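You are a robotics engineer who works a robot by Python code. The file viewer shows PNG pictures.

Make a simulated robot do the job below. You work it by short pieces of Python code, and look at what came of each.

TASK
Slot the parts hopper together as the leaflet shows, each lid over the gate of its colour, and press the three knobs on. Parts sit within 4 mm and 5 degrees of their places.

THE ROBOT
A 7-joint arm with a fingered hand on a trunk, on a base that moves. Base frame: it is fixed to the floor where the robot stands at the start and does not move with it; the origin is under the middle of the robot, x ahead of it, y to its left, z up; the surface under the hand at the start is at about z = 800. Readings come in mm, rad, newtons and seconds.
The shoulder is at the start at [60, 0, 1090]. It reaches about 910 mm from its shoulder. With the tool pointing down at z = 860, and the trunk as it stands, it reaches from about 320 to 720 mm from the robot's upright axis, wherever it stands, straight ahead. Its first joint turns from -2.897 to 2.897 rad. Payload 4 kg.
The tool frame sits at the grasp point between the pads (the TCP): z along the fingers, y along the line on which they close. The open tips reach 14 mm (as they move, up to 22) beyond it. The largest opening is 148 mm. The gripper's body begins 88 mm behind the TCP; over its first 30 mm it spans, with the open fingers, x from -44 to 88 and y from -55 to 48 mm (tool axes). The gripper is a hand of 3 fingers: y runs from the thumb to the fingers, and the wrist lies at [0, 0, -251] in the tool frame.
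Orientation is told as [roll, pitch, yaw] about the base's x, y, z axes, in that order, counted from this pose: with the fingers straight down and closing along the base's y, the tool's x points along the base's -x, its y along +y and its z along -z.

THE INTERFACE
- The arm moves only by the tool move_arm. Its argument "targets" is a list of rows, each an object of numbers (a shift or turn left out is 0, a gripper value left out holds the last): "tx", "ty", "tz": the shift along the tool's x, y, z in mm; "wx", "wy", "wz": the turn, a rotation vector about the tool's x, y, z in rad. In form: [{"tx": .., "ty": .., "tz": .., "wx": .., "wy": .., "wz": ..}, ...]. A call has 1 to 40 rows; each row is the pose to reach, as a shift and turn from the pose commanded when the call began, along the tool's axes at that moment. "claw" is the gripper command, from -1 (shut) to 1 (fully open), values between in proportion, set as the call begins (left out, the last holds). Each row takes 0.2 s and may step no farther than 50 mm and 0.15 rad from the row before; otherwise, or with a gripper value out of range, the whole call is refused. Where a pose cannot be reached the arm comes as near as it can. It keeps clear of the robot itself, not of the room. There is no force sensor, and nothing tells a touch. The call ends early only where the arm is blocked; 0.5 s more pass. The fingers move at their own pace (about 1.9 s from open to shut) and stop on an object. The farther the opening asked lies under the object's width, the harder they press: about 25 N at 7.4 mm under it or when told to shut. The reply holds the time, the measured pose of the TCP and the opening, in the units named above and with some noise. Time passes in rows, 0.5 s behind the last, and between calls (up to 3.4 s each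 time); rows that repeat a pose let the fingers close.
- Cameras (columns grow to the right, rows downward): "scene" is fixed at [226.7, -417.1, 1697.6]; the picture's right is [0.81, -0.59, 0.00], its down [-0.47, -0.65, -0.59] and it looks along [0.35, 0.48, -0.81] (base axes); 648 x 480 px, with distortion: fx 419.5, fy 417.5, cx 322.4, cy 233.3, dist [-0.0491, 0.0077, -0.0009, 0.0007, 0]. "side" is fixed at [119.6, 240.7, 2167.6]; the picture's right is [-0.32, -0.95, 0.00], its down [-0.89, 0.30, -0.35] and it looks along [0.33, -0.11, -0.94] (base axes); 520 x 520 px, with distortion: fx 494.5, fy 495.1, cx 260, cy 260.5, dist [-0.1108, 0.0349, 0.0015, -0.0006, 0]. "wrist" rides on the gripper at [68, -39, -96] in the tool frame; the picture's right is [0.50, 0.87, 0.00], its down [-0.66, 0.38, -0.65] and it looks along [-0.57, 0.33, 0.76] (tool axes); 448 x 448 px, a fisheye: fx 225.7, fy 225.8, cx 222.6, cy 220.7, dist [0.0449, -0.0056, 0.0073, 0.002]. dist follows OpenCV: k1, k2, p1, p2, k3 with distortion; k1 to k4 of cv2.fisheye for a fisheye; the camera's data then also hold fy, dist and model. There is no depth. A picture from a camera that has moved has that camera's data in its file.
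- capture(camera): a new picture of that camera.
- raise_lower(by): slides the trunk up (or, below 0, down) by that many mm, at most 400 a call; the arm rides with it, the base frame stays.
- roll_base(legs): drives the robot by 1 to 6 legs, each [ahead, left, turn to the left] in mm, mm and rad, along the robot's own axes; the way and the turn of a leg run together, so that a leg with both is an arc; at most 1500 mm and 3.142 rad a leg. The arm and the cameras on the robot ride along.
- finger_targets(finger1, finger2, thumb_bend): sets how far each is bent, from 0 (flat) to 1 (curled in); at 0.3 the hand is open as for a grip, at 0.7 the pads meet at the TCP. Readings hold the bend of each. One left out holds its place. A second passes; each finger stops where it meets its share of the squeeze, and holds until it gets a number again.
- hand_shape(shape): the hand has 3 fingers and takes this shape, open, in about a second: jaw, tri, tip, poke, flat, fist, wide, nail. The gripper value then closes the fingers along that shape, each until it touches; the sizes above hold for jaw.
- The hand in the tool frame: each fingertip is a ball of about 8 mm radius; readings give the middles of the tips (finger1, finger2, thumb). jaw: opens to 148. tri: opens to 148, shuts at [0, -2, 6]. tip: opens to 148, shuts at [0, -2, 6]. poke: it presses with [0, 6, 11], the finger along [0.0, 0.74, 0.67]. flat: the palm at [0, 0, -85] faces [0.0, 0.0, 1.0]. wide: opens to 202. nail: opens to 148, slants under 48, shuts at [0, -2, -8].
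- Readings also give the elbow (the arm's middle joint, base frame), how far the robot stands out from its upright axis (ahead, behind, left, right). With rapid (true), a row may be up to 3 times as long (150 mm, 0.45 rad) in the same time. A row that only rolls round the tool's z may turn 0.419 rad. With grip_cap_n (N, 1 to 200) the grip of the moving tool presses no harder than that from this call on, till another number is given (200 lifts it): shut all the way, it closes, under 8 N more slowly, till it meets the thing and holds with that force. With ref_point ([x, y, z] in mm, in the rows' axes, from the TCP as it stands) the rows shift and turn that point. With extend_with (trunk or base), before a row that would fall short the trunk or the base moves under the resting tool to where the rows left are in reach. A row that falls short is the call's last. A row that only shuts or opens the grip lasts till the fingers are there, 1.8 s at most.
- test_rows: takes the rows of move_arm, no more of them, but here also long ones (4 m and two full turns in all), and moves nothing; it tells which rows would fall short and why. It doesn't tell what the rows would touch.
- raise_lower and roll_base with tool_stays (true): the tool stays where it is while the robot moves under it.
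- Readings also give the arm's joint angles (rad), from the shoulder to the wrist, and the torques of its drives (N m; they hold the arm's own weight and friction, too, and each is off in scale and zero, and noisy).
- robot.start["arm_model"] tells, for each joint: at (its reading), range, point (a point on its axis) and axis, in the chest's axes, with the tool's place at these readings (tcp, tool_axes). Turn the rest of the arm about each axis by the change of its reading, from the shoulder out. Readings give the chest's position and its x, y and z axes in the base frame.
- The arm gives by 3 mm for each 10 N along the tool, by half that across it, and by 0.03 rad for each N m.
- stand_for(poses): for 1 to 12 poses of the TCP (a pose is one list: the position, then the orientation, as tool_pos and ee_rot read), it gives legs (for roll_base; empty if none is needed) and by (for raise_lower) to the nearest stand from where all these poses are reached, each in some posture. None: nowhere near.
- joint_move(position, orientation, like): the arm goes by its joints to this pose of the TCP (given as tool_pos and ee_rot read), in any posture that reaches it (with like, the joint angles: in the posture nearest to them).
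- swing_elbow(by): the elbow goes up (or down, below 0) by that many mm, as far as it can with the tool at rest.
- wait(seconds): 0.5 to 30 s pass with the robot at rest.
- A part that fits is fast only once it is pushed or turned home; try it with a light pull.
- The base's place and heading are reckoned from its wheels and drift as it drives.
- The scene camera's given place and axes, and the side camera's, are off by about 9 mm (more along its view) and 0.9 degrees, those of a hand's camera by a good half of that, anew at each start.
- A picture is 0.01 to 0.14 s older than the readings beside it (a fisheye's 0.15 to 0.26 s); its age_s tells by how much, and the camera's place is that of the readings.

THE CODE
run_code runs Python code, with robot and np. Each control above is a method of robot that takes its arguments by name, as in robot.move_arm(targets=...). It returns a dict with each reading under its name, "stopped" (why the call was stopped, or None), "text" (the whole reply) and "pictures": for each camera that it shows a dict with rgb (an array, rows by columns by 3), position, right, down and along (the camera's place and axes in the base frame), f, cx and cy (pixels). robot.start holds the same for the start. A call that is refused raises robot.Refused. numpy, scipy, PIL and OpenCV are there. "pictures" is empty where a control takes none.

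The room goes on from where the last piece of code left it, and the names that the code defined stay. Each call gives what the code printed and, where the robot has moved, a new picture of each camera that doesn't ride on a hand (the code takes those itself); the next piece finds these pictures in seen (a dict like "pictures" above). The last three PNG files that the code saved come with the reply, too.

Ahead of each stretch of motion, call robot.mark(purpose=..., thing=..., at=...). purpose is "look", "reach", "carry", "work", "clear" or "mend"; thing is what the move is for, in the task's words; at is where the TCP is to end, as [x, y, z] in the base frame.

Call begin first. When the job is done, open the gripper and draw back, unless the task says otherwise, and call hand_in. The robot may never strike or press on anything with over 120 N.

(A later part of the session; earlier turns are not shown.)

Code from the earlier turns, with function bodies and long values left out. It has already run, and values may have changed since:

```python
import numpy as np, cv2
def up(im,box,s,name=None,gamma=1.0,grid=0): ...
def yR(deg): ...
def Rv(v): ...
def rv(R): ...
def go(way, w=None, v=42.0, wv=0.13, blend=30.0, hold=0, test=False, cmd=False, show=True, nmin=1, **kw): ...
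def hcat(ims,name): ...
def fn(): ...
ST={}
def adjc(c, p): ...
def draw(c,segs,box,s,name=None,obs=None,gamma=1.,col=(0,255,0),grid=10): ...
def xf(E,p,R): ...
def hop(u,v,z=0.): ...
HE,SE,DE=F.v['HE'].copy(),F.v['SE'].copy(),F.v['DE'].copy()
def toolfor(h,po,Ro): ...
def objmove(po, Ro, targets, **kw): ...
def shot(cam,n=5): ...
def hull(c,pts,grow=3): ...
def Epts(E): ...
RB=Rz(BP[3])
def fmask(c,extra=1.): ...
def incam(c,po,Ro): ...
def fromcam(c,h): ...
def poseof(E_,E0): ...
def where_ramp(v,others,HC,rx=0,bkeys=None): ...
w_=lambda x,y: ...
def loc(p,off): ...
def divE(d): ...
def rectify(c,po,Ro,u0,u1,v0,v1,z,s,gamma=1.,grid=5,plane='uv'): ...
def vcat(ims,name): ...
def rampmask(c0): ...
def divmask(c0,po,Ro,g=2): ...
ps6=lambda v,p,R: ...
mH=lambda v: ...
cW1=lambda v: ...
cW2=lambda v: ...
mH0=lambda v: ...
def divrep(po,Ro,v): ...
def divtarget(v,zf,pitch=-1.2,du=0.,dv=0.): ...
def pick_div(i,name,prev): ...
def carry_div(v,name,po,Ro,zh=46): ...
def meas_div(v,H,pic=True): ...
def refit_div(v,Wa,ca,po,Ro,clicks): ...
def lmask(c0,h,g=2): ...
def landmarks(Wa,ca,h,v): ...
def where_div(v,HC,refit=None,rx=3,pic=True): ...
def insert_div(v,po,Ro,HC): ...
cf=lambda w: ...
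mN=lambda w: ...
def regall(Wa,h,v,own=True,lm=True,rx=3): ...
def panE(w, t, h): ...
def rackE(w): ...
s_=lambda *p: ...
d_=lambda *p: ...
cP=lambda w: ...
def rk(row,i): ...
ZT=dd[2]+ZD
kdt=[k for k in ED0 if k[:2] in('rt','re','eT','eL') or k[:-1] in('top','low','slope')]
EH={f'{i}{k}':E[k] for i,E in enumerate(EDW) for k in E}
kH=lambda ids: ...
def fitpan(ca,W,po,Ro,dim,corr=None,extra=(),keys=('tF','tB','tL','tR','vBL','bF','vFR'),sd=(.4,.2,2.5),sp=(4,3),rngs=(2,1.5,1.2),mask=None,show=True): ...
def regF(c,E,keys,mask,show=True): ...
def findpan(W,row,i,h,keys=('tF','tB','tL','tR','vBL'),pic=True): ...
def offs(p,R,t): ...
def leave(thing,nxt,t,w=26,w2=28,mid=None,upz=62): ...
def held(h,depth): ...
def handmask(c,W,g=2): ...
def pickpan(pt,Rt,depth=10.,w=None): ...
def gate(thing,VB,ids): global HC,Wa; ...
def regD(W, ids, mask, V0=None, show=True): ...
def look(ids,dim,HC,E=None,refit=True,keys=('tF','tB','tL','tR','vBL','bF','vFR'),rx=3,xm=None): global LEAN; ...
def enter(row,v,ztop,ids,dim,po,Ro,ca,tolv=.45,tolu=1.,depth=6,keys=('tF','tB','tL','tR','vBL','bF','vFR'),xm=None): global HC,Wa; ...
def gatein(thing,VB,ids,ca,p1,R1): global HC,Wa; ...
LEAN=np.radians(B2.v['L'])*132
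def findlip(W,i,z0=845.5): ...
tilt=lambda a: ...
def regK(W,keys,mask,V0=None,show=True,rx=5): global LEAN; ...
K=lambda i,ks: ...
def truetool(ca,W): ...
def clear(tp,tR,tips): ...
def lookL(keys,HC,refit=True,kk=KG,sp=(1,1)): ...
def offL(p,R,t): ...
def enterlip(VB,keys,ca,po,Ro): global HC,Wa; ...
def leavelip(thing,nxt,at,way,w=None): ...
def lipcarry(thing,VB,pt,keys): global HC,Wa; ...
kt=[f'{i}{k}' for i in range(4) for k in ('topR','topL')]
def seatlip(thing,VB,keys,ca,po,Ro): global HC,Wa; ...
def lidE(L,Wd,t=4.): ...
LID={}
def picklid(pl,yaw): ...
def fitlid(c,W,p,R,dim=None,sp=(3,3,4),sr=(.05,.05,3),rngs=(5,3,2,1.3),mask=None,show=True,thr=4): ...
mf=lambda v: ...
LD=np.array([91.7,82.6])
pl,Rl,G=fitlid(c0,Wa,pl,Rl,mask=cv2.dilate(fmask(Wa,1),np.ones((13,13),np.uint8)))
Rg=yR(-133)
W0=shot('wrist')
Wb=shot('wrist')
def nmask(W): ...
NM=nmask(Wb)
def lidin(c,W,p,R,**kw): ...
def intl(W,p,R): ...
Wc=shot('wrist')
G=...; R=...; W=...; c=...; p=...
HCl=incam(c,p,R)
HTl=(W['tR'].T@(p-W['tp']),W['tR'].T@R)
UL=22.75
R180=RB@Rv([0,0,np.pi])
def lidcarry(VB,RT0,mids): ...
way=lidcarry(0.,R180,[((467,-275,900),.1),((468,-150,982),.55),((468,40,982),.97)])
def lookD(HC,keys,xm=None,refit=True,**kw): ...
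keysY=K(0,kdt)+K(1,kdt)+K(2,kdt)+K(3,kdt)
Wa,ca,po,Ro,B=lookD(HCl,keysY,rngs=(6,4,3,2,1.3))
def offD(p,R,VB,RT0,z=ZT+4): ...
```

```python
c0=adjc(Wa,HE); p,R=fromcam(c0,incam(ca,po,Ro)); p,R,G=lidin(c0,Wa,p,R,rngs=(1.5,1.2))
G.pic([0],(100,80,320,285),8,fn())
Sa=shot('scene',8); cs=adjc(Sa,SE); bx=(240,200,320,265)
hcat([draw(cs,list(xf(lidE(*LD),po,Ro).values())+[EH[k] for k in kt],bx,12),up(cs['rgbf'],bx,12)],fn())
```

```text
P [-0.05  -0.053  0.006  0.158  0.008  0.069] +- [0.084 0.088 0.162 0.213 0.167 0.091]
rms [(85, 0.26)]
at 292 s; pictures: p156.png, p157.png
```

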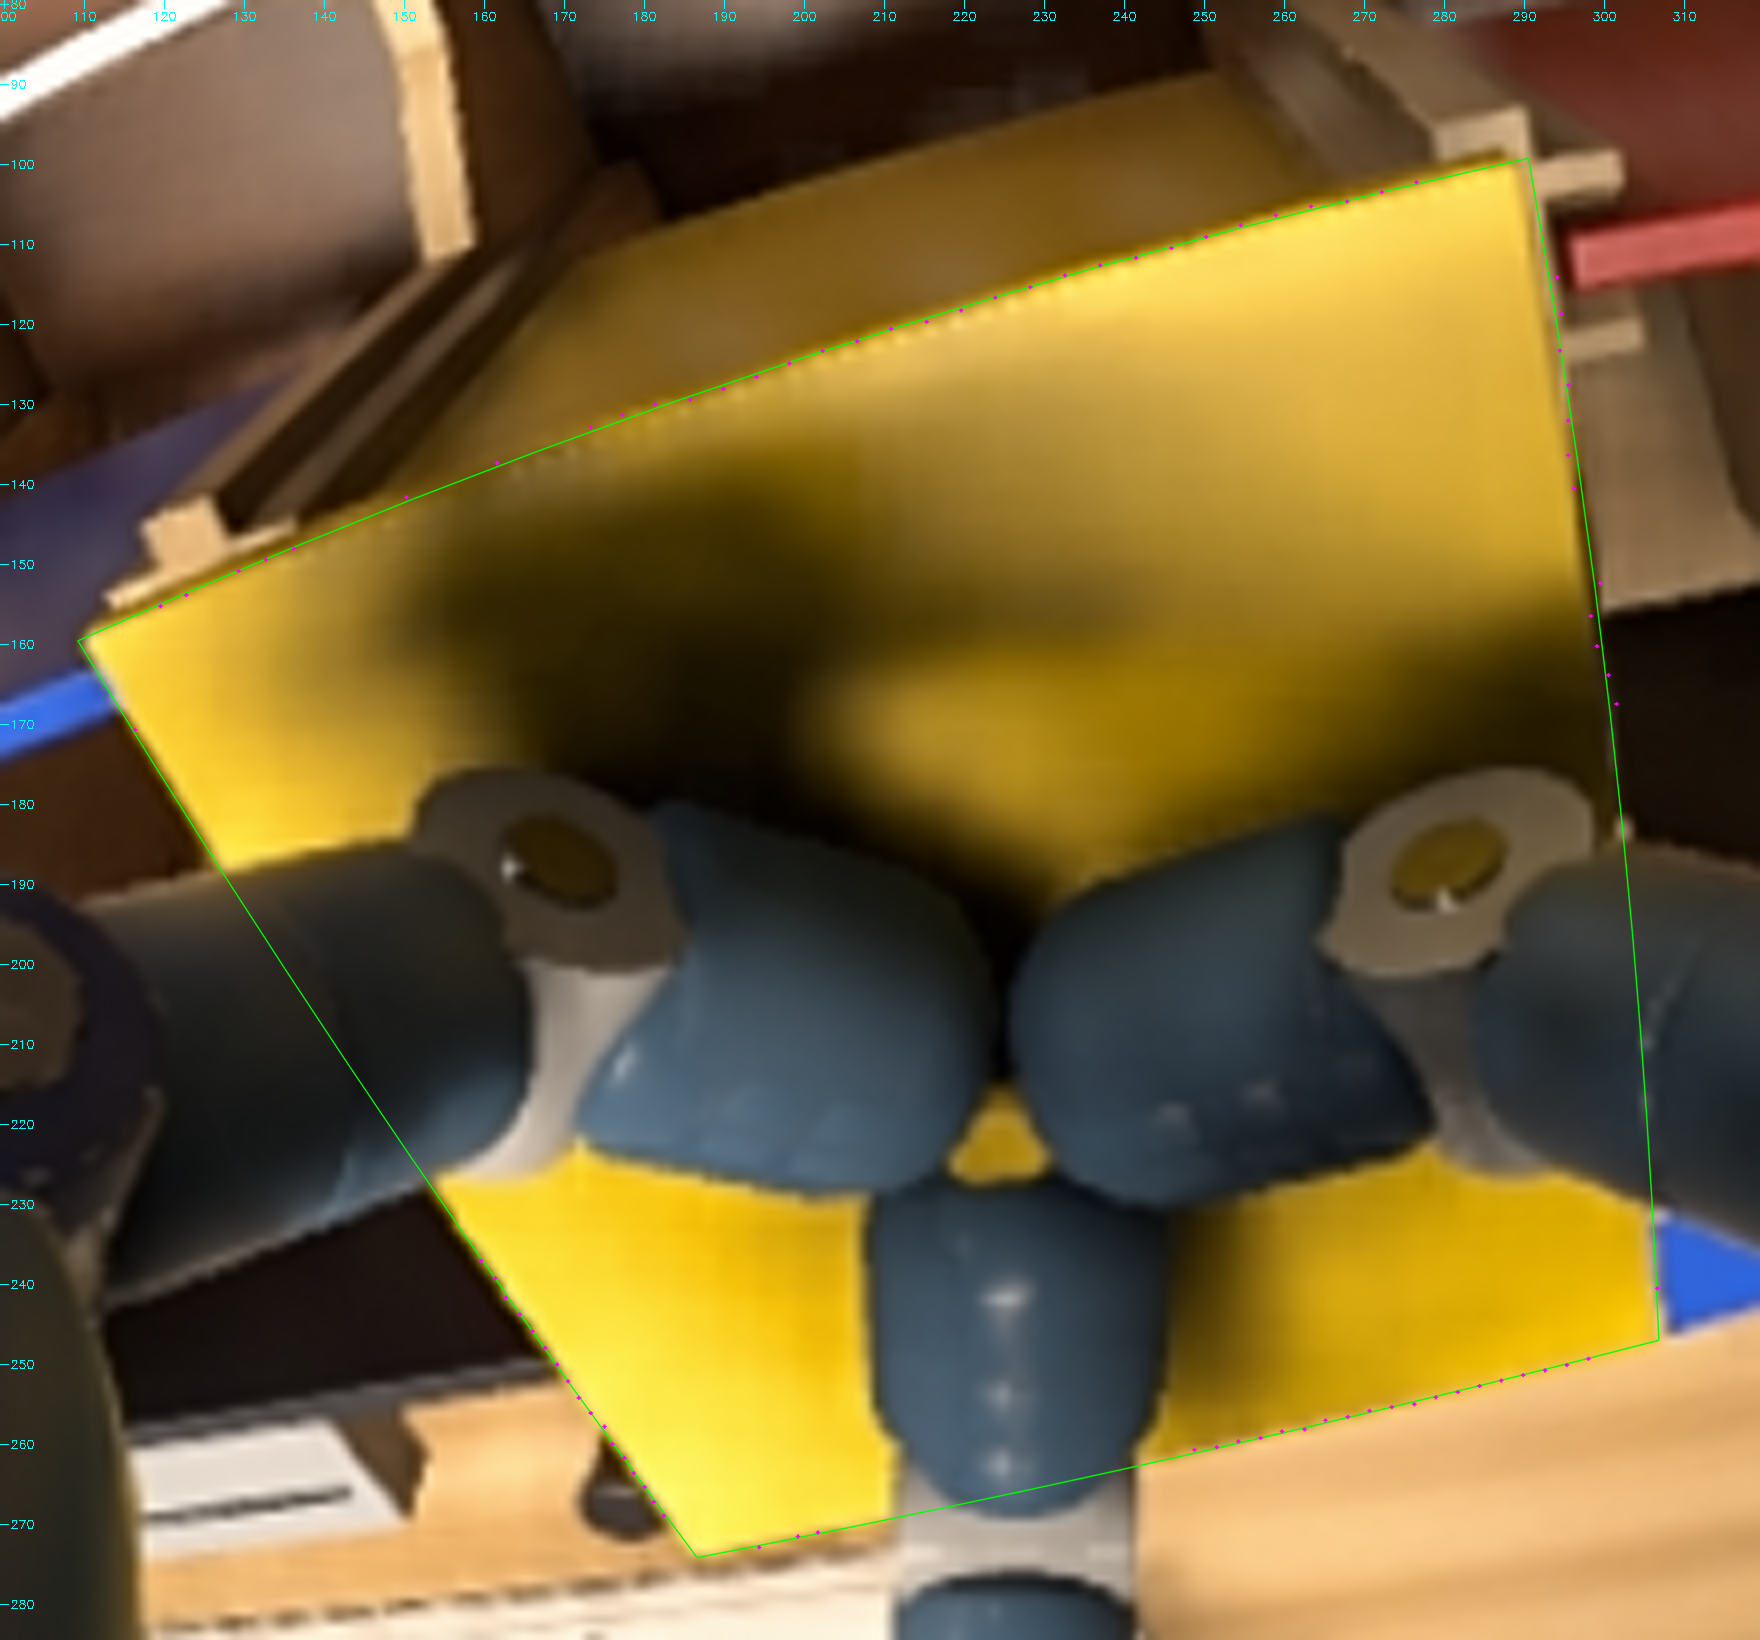

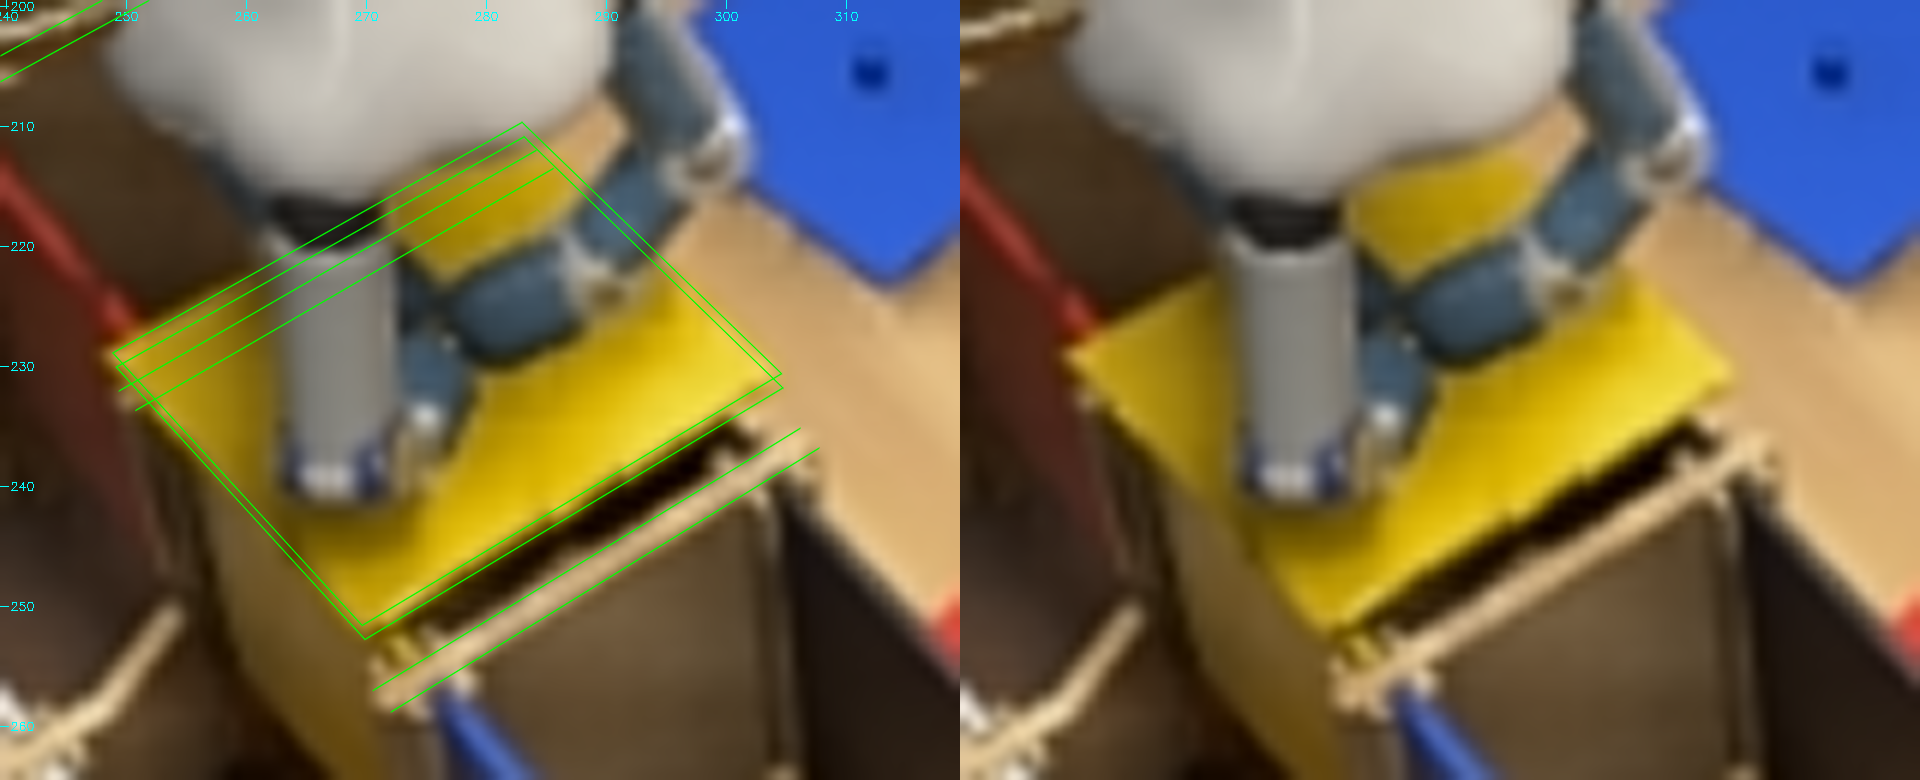

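```python
HCl=incam(ca,po,Ro)
objmove(po,Ro,[(hop(UL,-.2,ZT+4+8),R180)],v=3,wv=.02,hold=2)
Wa,ca,po,Ro,B=lookD(HCl,keysY,rngs=(5,3,2,1.3)); offD(po,Ro,0,R180); print(intl(Wa,*fromcam(adjc(Wa,HE),incam(ca,po,Ro))))
draw(ca,[EH[k] for k in keysY]+[xf(lidE(*LD),po,Ro)[k] for k in('tF','tL','tB','tR')],(90,70,330,290),7,fn(),gamma=.8)
```

```text
t 293.3 p [464.89 104.3  958.82] rpy [  1.57   0.33 -45.86] w 5.6 tips [[7.8, 4.6, -9.1], [-7.8, 5.2, -8.9], [-0.2, -10.1, -8.8]] 
  q [-0.555, 0.487, -0.328, 1.979, 0.267, 0.695, -0.714] tq [-0.06, -14.86, -1.48, -4.88, -0.04, 0.0, 0.01] base [-0.1, -18.9, 0.002] chest z 1149.5  
P [-0.298  0.37  -0.414 -0.284  0.262  0.154] +- [0.087 0.087 0.165 0.243 0.18  0.093]
rms [(87, 0.41)]
V [ 3.03 -1.02 -0.73  0.    0.    0.  ] lean [-0.31 -0.11 -0.34 -0.78]
   off [-0.24  0.13  8.56] [ 0.32 -0.42  0.03]
(array([-0.6 , -0.05, -4.81]), array([ 1.  , -0.58,  0.87]))
at 293 s; pictures: scene, side, p158.png
```

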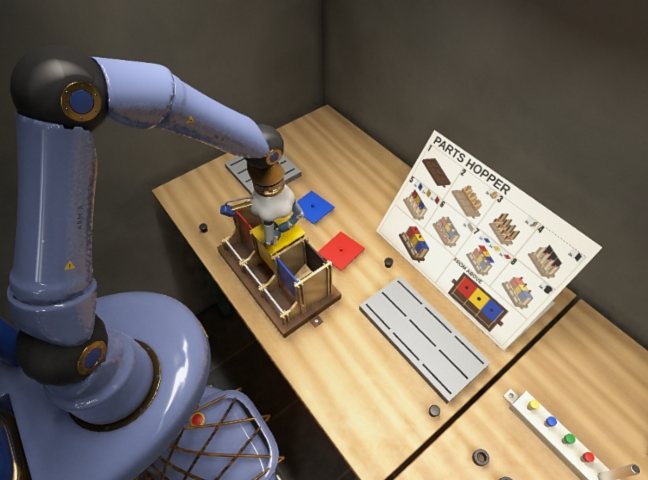

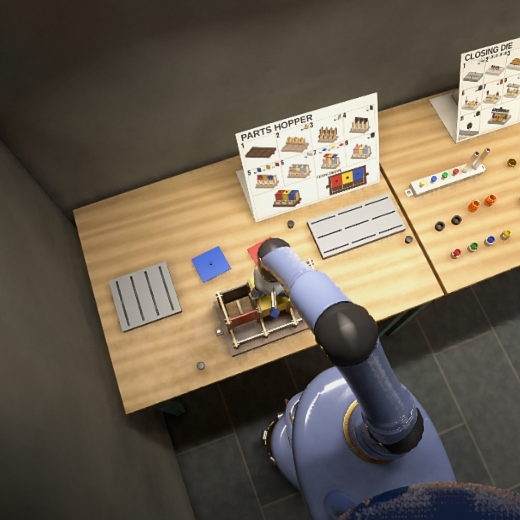

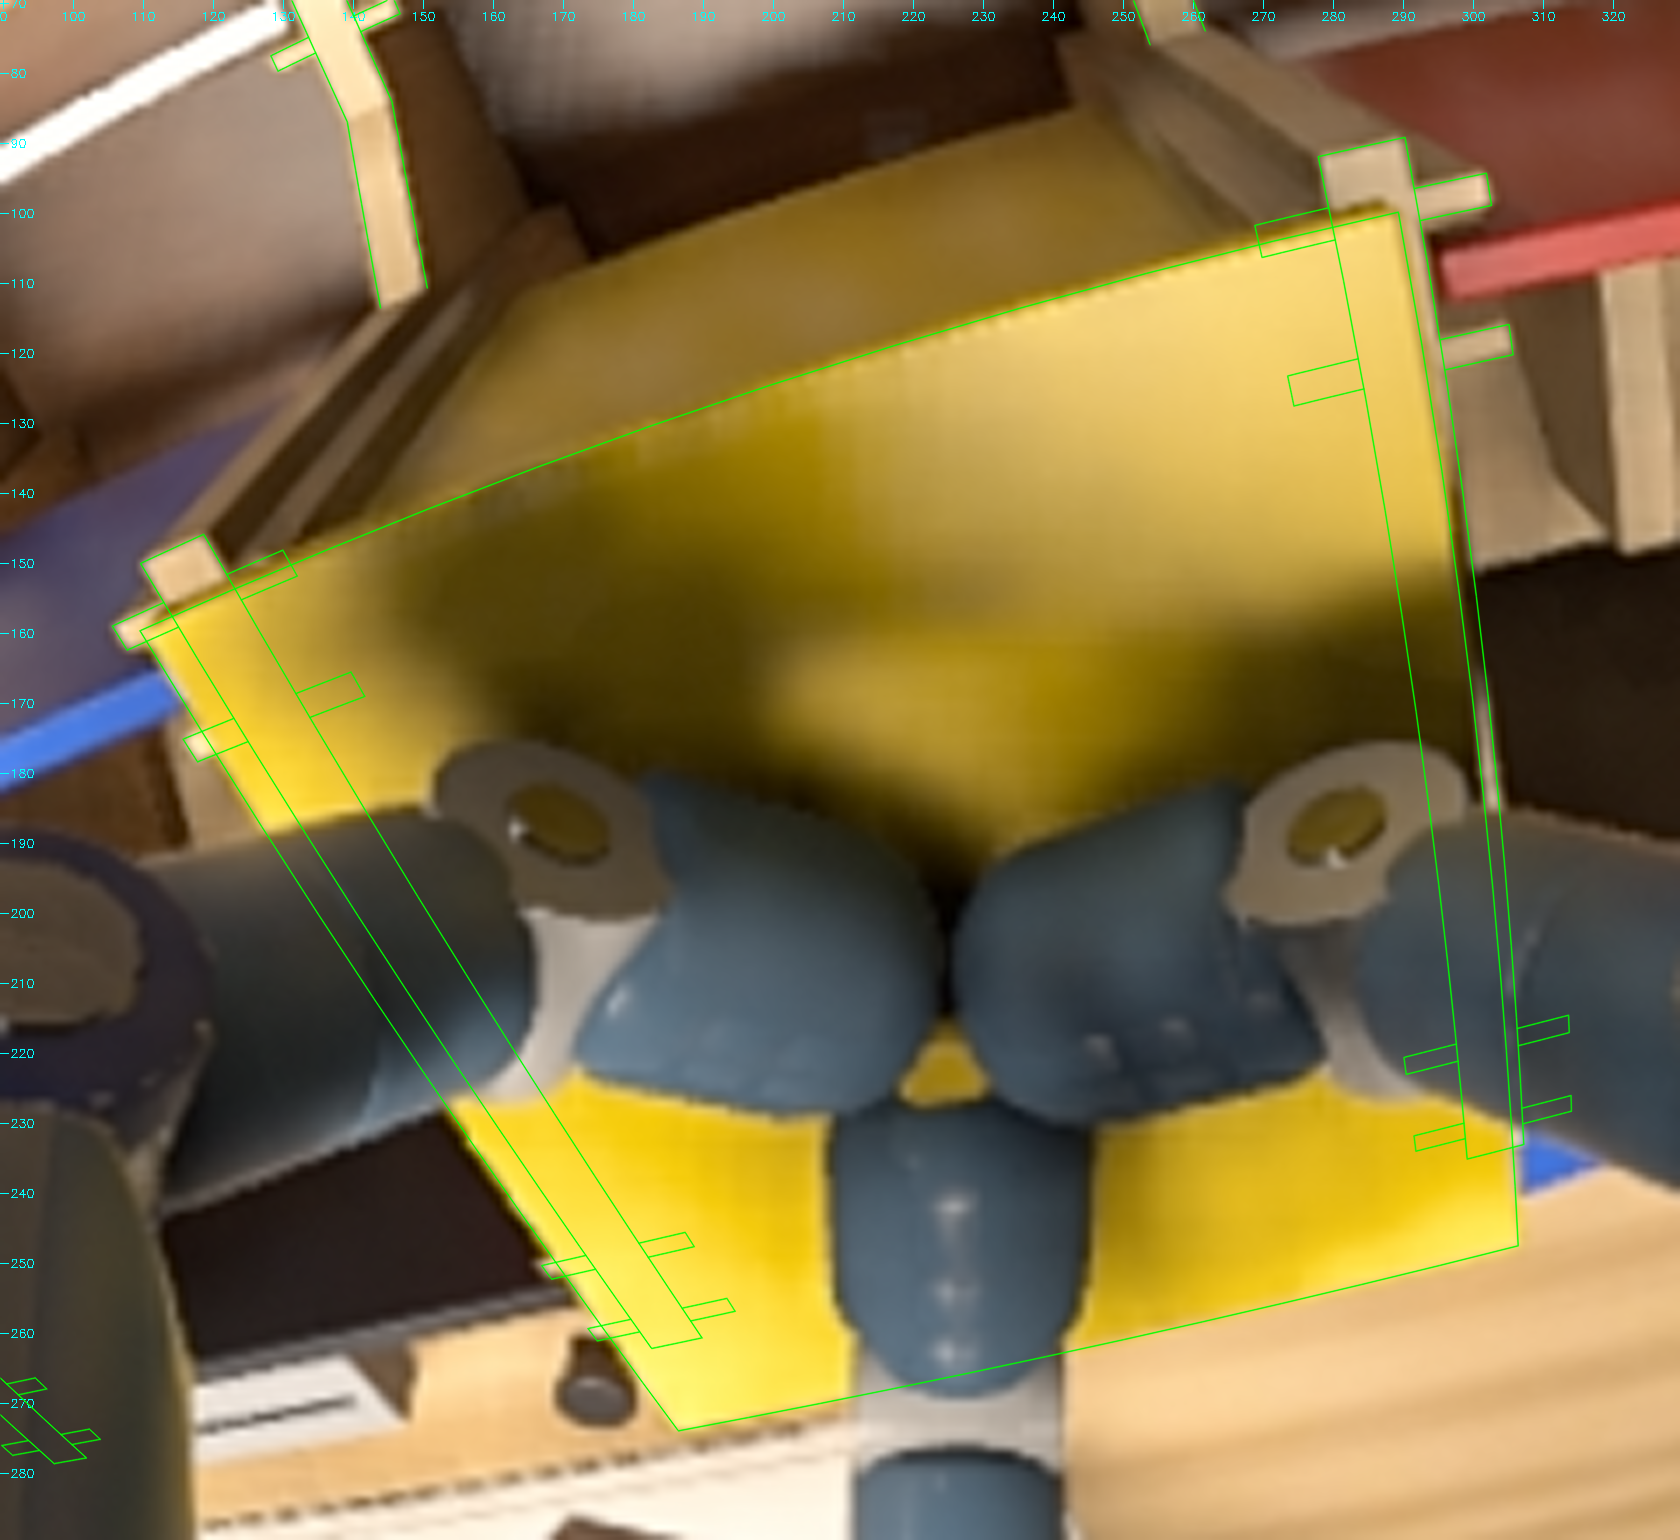

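```python
HCl=incam(ca,po,Ro)
robot.mark(purpose='work',thing='yellow lid',at=[float(x) for x in hop(UL,0,ZT-1)])
objmove(po,Ro,[(hop(UL,-.2,ZT+4-1.8),R180)],v=2.5,wv=.02,hold=2)
Wa,ca,po,Ro,B=lookD(HCl,keysY,rngs=(4,3,2,1.3)); offD(po,Ro,0,R180); print(intl(Wa,*fromcam(adjc(Wa,HE),incam(ca,po,Ro))))
draw(ca,[EH[k] for k in keysY]+[xf(lidE(*LD),po,Ro)[k] for k in('tF','tL','tB','tR')],(90,70,330,290),7,fn(),gamma=.8)
```

```text
t 295.3 p [466.66 103.26 948.75] rpy [  0.98   0.11 -45.78] w 5.5 tips [[8.0, 5.8, -9.0], [-7.8, 5.2, -8.9], [-0.2, -10.1, -8.8]] 
  q [-0.552, 0.511, -0.325, 1.974, 0.267, 0.682, -0.714] tq [0.24, -12.83, -1.69, -4.84, 0.01, 0.04, 0.03] base [-0.1, -18.9, 0.002] chest z 1149.5  
P [ 0.878  0.49   1.72   0.279 -1.519 -0.219] +- [0.112 0.089 0.225 0.241 0.218 0.113]
rms [(86, 0.23)]
V [ 1.4  -0.97  0.28  0.    0.    0.  ] lean [ 0.02 -0.21 -0.56 -1.1 ]
   off [-1.   -1.3   1.23] [-0.59  1.26 -0.24]
(array([-0.35, -1.  , -6.55]), array([2.31, 0.24, 1.1 ]))
at 295 s; pictures: scene, side, p159.png
```

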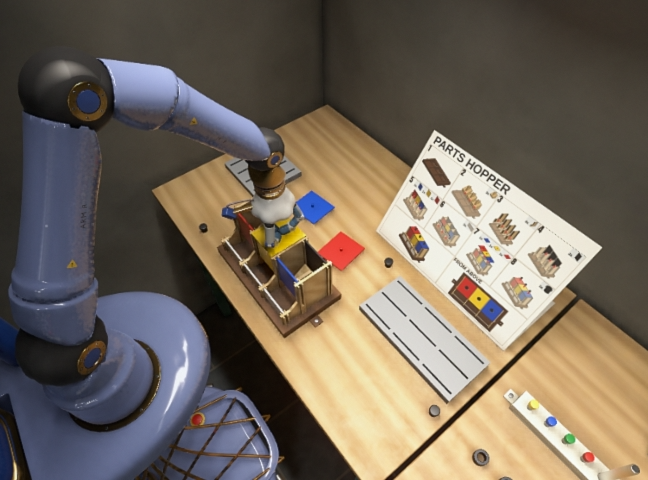

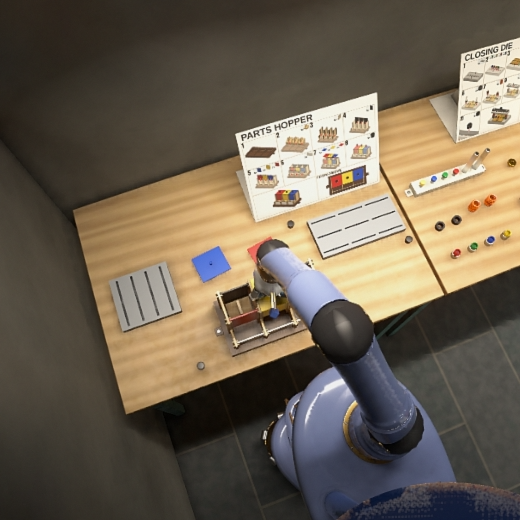

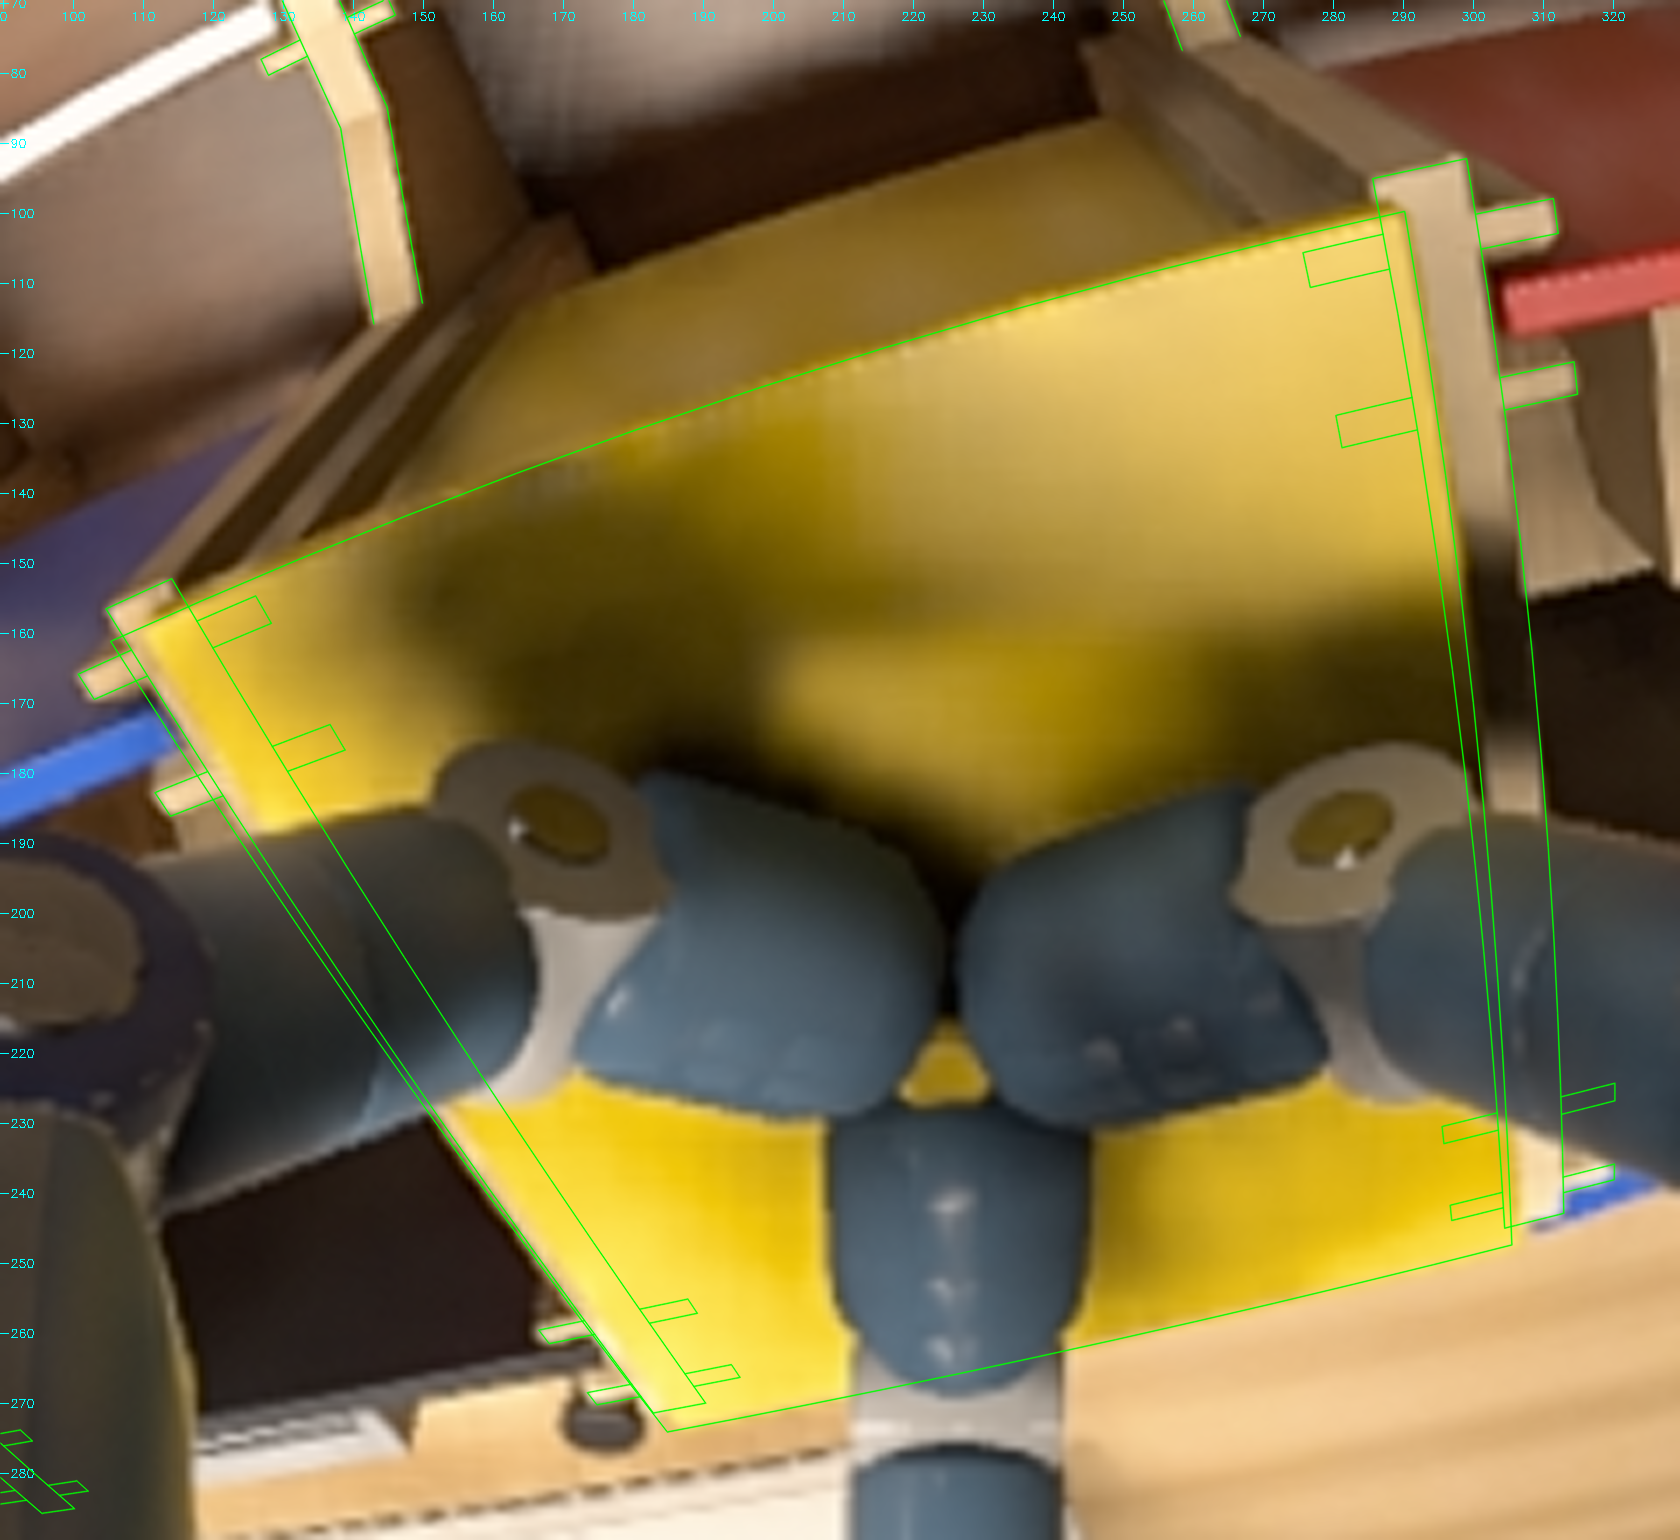

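```python
p,R=fromcam(ca,HCl); offD(p,R,0,R180)
go([(ST['p']+[0,0,-3.],ST['R'])],v=2,hold=1)
Wa,ca,po,Ro,B=lookD(HCl,keysY,refit=False); offD(po,Ro,0,R180)
def chan(c,wv):
    d=dict(c); g=(c['rgbf']@np.array(wv,np.float32))[...,None]; d['rgbf']=np.repeat(np.clip(g+60,0,400),3,2).astype(np.float32); return d
CHN=dict(yellow=(.25,.35,-.8),red=(.8,-.8,0),blue=(-.7,0,.7))
p,R,G=lidin(chan(ca,CHN['yellow']),Wa,po,Ro,rngs=(2.5,1.5,1.3),thr=3); offD(p,R,0,R180)
draw(ca,[EH[k] for k in keysY]+[xf(lidE(*LD),p,R)[k] for k in('tF','tL','tB','tR')],(90,70,330,290),7,fn(),gamma=.8)
```

```text
off [-0.11 -0.82 -0.49] [-0.31 -0.26 -0.02]
t 296.0 p [466.82 103.31 948.19] rpy [  1.     0.09 -45.75] w 6.0 tips [[8.0, 5.8, -9.0], [-7.8, 5.2, -8.9], [-0.2, -10.1, -8.8]] 
  q [-0.552, 0.513, -0.323, 1.974, 0.269, 0.679, -0.714] tq [-0.04, -10.86, -0.99, -2.81, 0.0, 0.05, 0.04] base [-0.1, -18.9, 0.002] chest z 1149.6  
V [ 1.31 -0.78  0.47 -0.    0.    0.  ] lean [ 0.12  0.09 -0.3  -1.23]
   off [-0.04 -0.57 -0.86] [-0.38 -0.33 -0.02]
P [ 0.947 -0.432  1.061 -0.078 -0.354  0.021] +- [0.072 0.071 0.141 0.197 0.148 0.08 ]
rms [(93, 0.15)]
   off [-0.99 -0.13  0.19] [-0.3   0.03  0.  ]
at 296 s; pictures: scene, side, p160.png
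```

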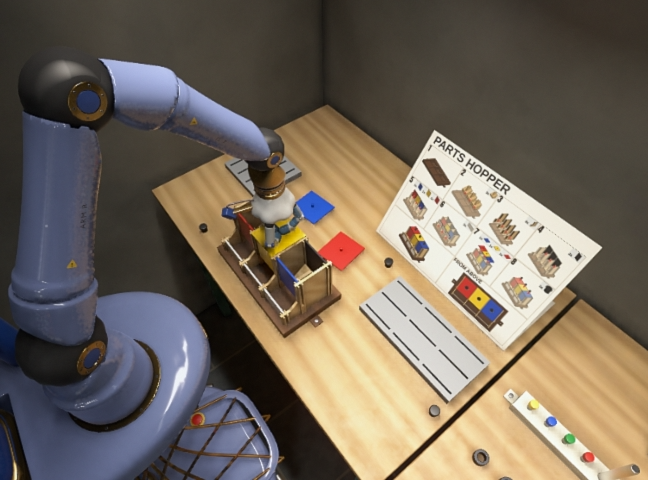

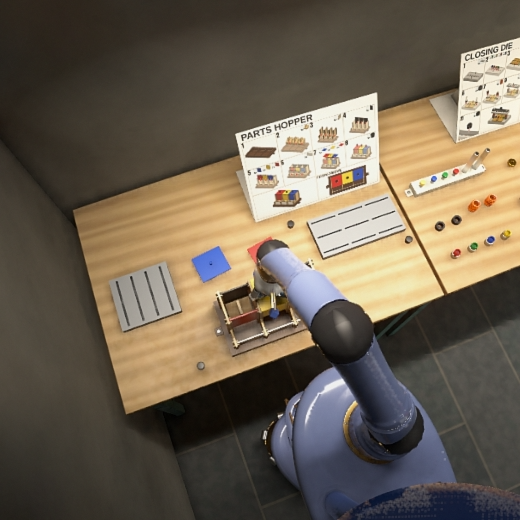

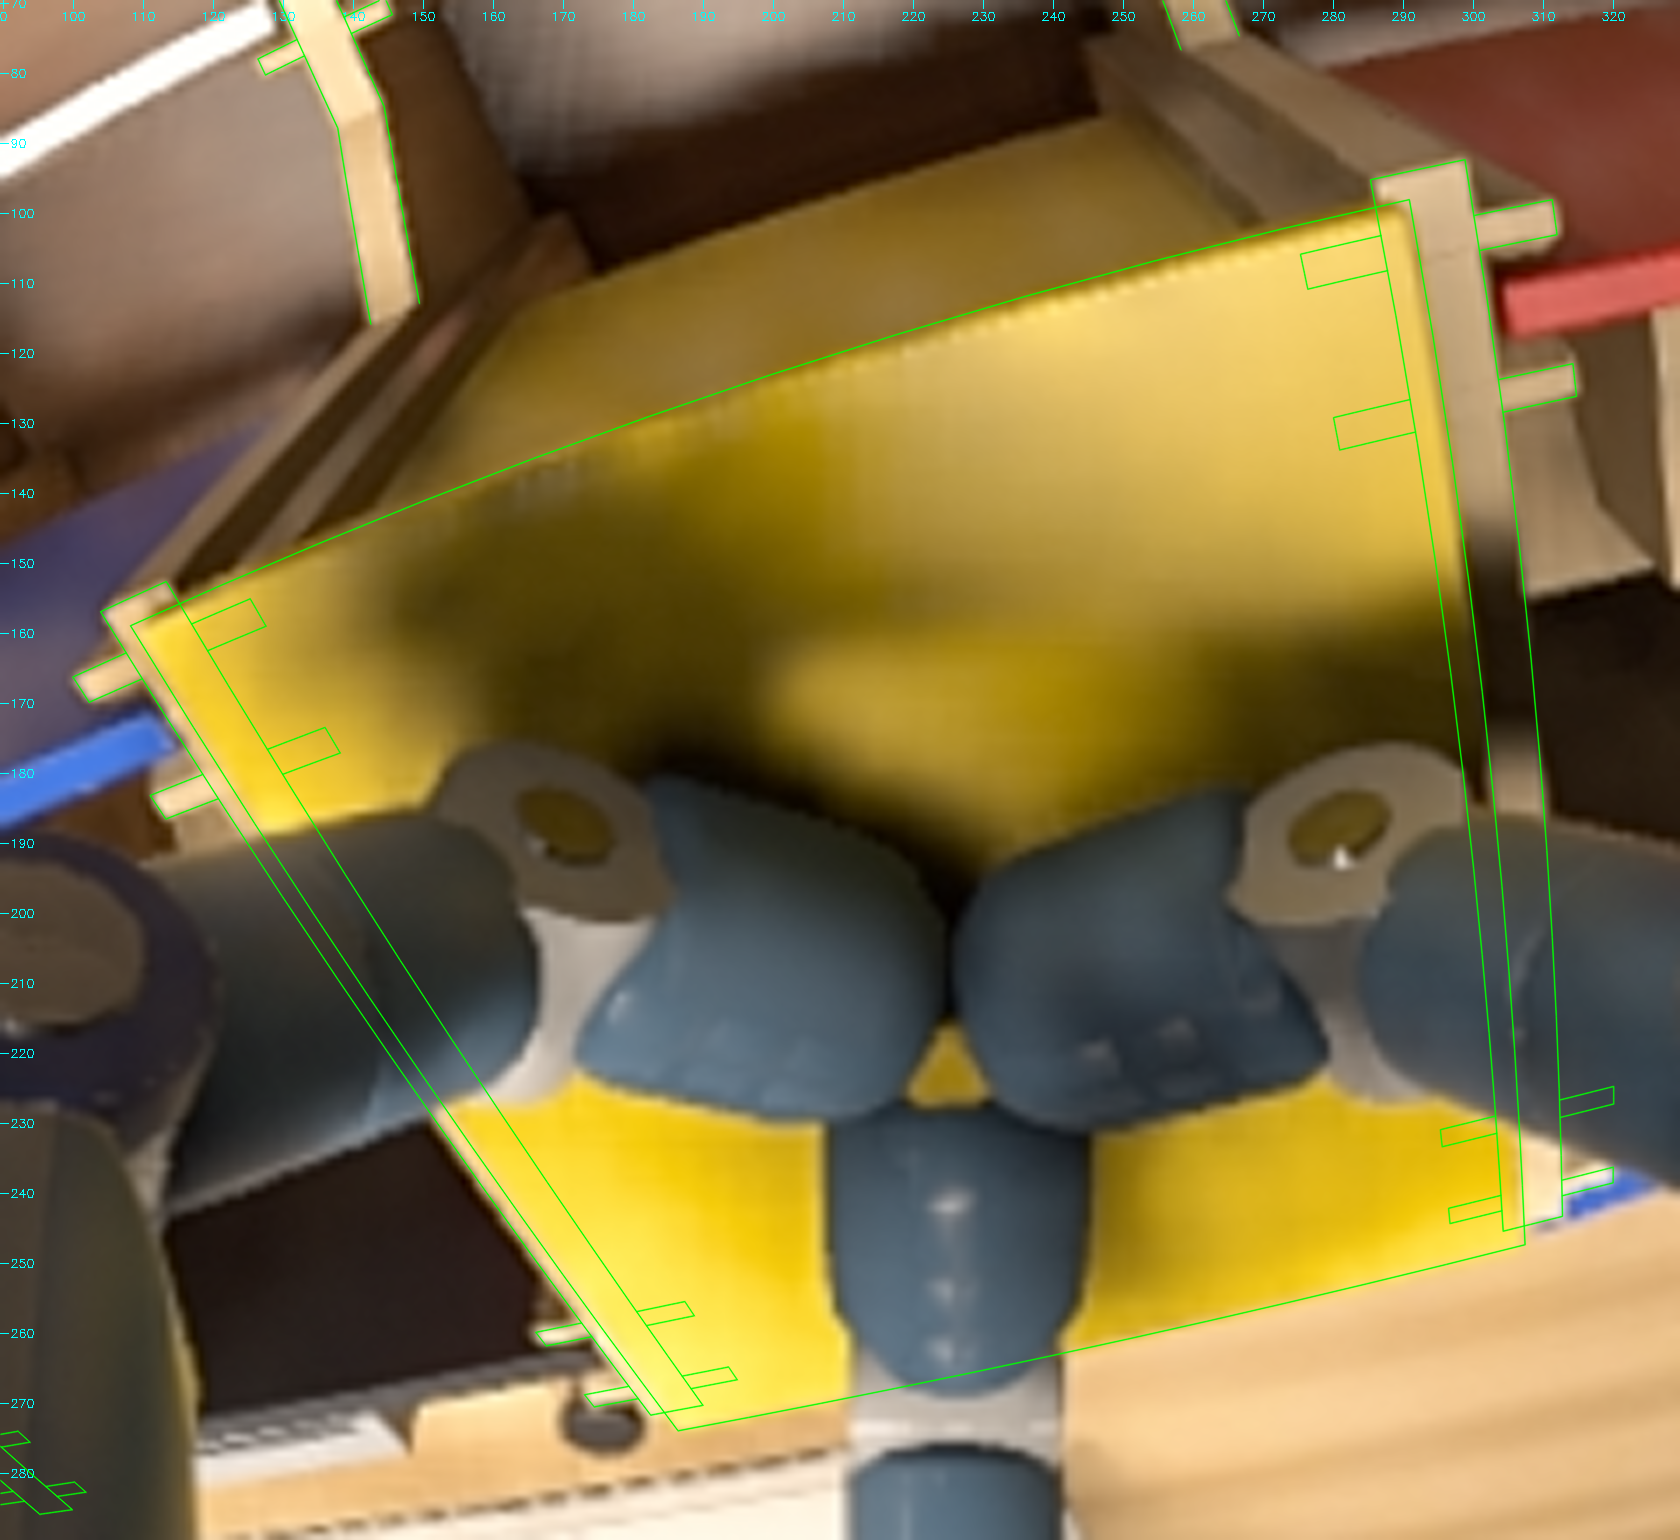

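```python
def leavelid(thing,nxt,at,way,w=20):
    robot.mark(purpose='clear',thing=thing,at=[float(x) for x in ST['p']+[0,0,35]])
    go([(ST['p']+[0,0,2.5],ST['R'])],v=2,w=w,hold=1,show=False); p=ST['p'].copy()
    robot.mark(purpose='reach',thing=nxt,at=[float(x) for x in at])
    go([(p+[0,0,42],ST['R'])]+way,v=40,blend=22,hold=2)
t=np.r_[LID['red'][:2],814.]+[-2.,1.5,0]
way=[(t+[-12,3,172],yR(-85)),(t+[0,0,100],yR(-90)),(t+[0,0,22],yR(-90))]
leavelid('yellow lid','red lid',t-[0,0,5],way)
Wa=shot('wrist'); c0=adjc(Wa,HE)
NO=cv2.dilate(fmask(Wa,1),np.ones((13,13),np.uint8))
pl,Rl,G=fitlid(c0,Wa,t,Rv([0,0,np.radians(11.2)]),mask=NO); print(pl,Wa['tR'].T@(pl-Wa['tp']),np.degrees(rv(Rl)))
G.pic([0],(60,40,390,330),5,fn())
```

```text
t 300.2 p [610.71  63.25 832.08] rpy [ -0.13   0.02 -90.1 ] w 19.5 tips [[15.8, 8.6, -8.2], [-15.7, 9.1, -7.8], [-0.4, -18.0, -8.1]] 
  q [-0.391, 1.072, -0.401, 1.344, 0.483, 0.826, -0.154] tq [0.16, -20.73, -2.85, -4.7, 0.03, 0.01, -0.01] base [-0.1, -18.9, 0.002] chest z 1149.4  
P [ 0.74  -0.626 -2.108  0.026  0.001  0.089] +- [0.056 0.054 0.141 0.048 0.05  0.085]
rms [(71, 0.11)]
[612.58  62.23 811.89] [-1.02  1.92 20.18] [ 0.03  0.   11.29]
at 300 s; pictures: scene, side, p161.png
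```

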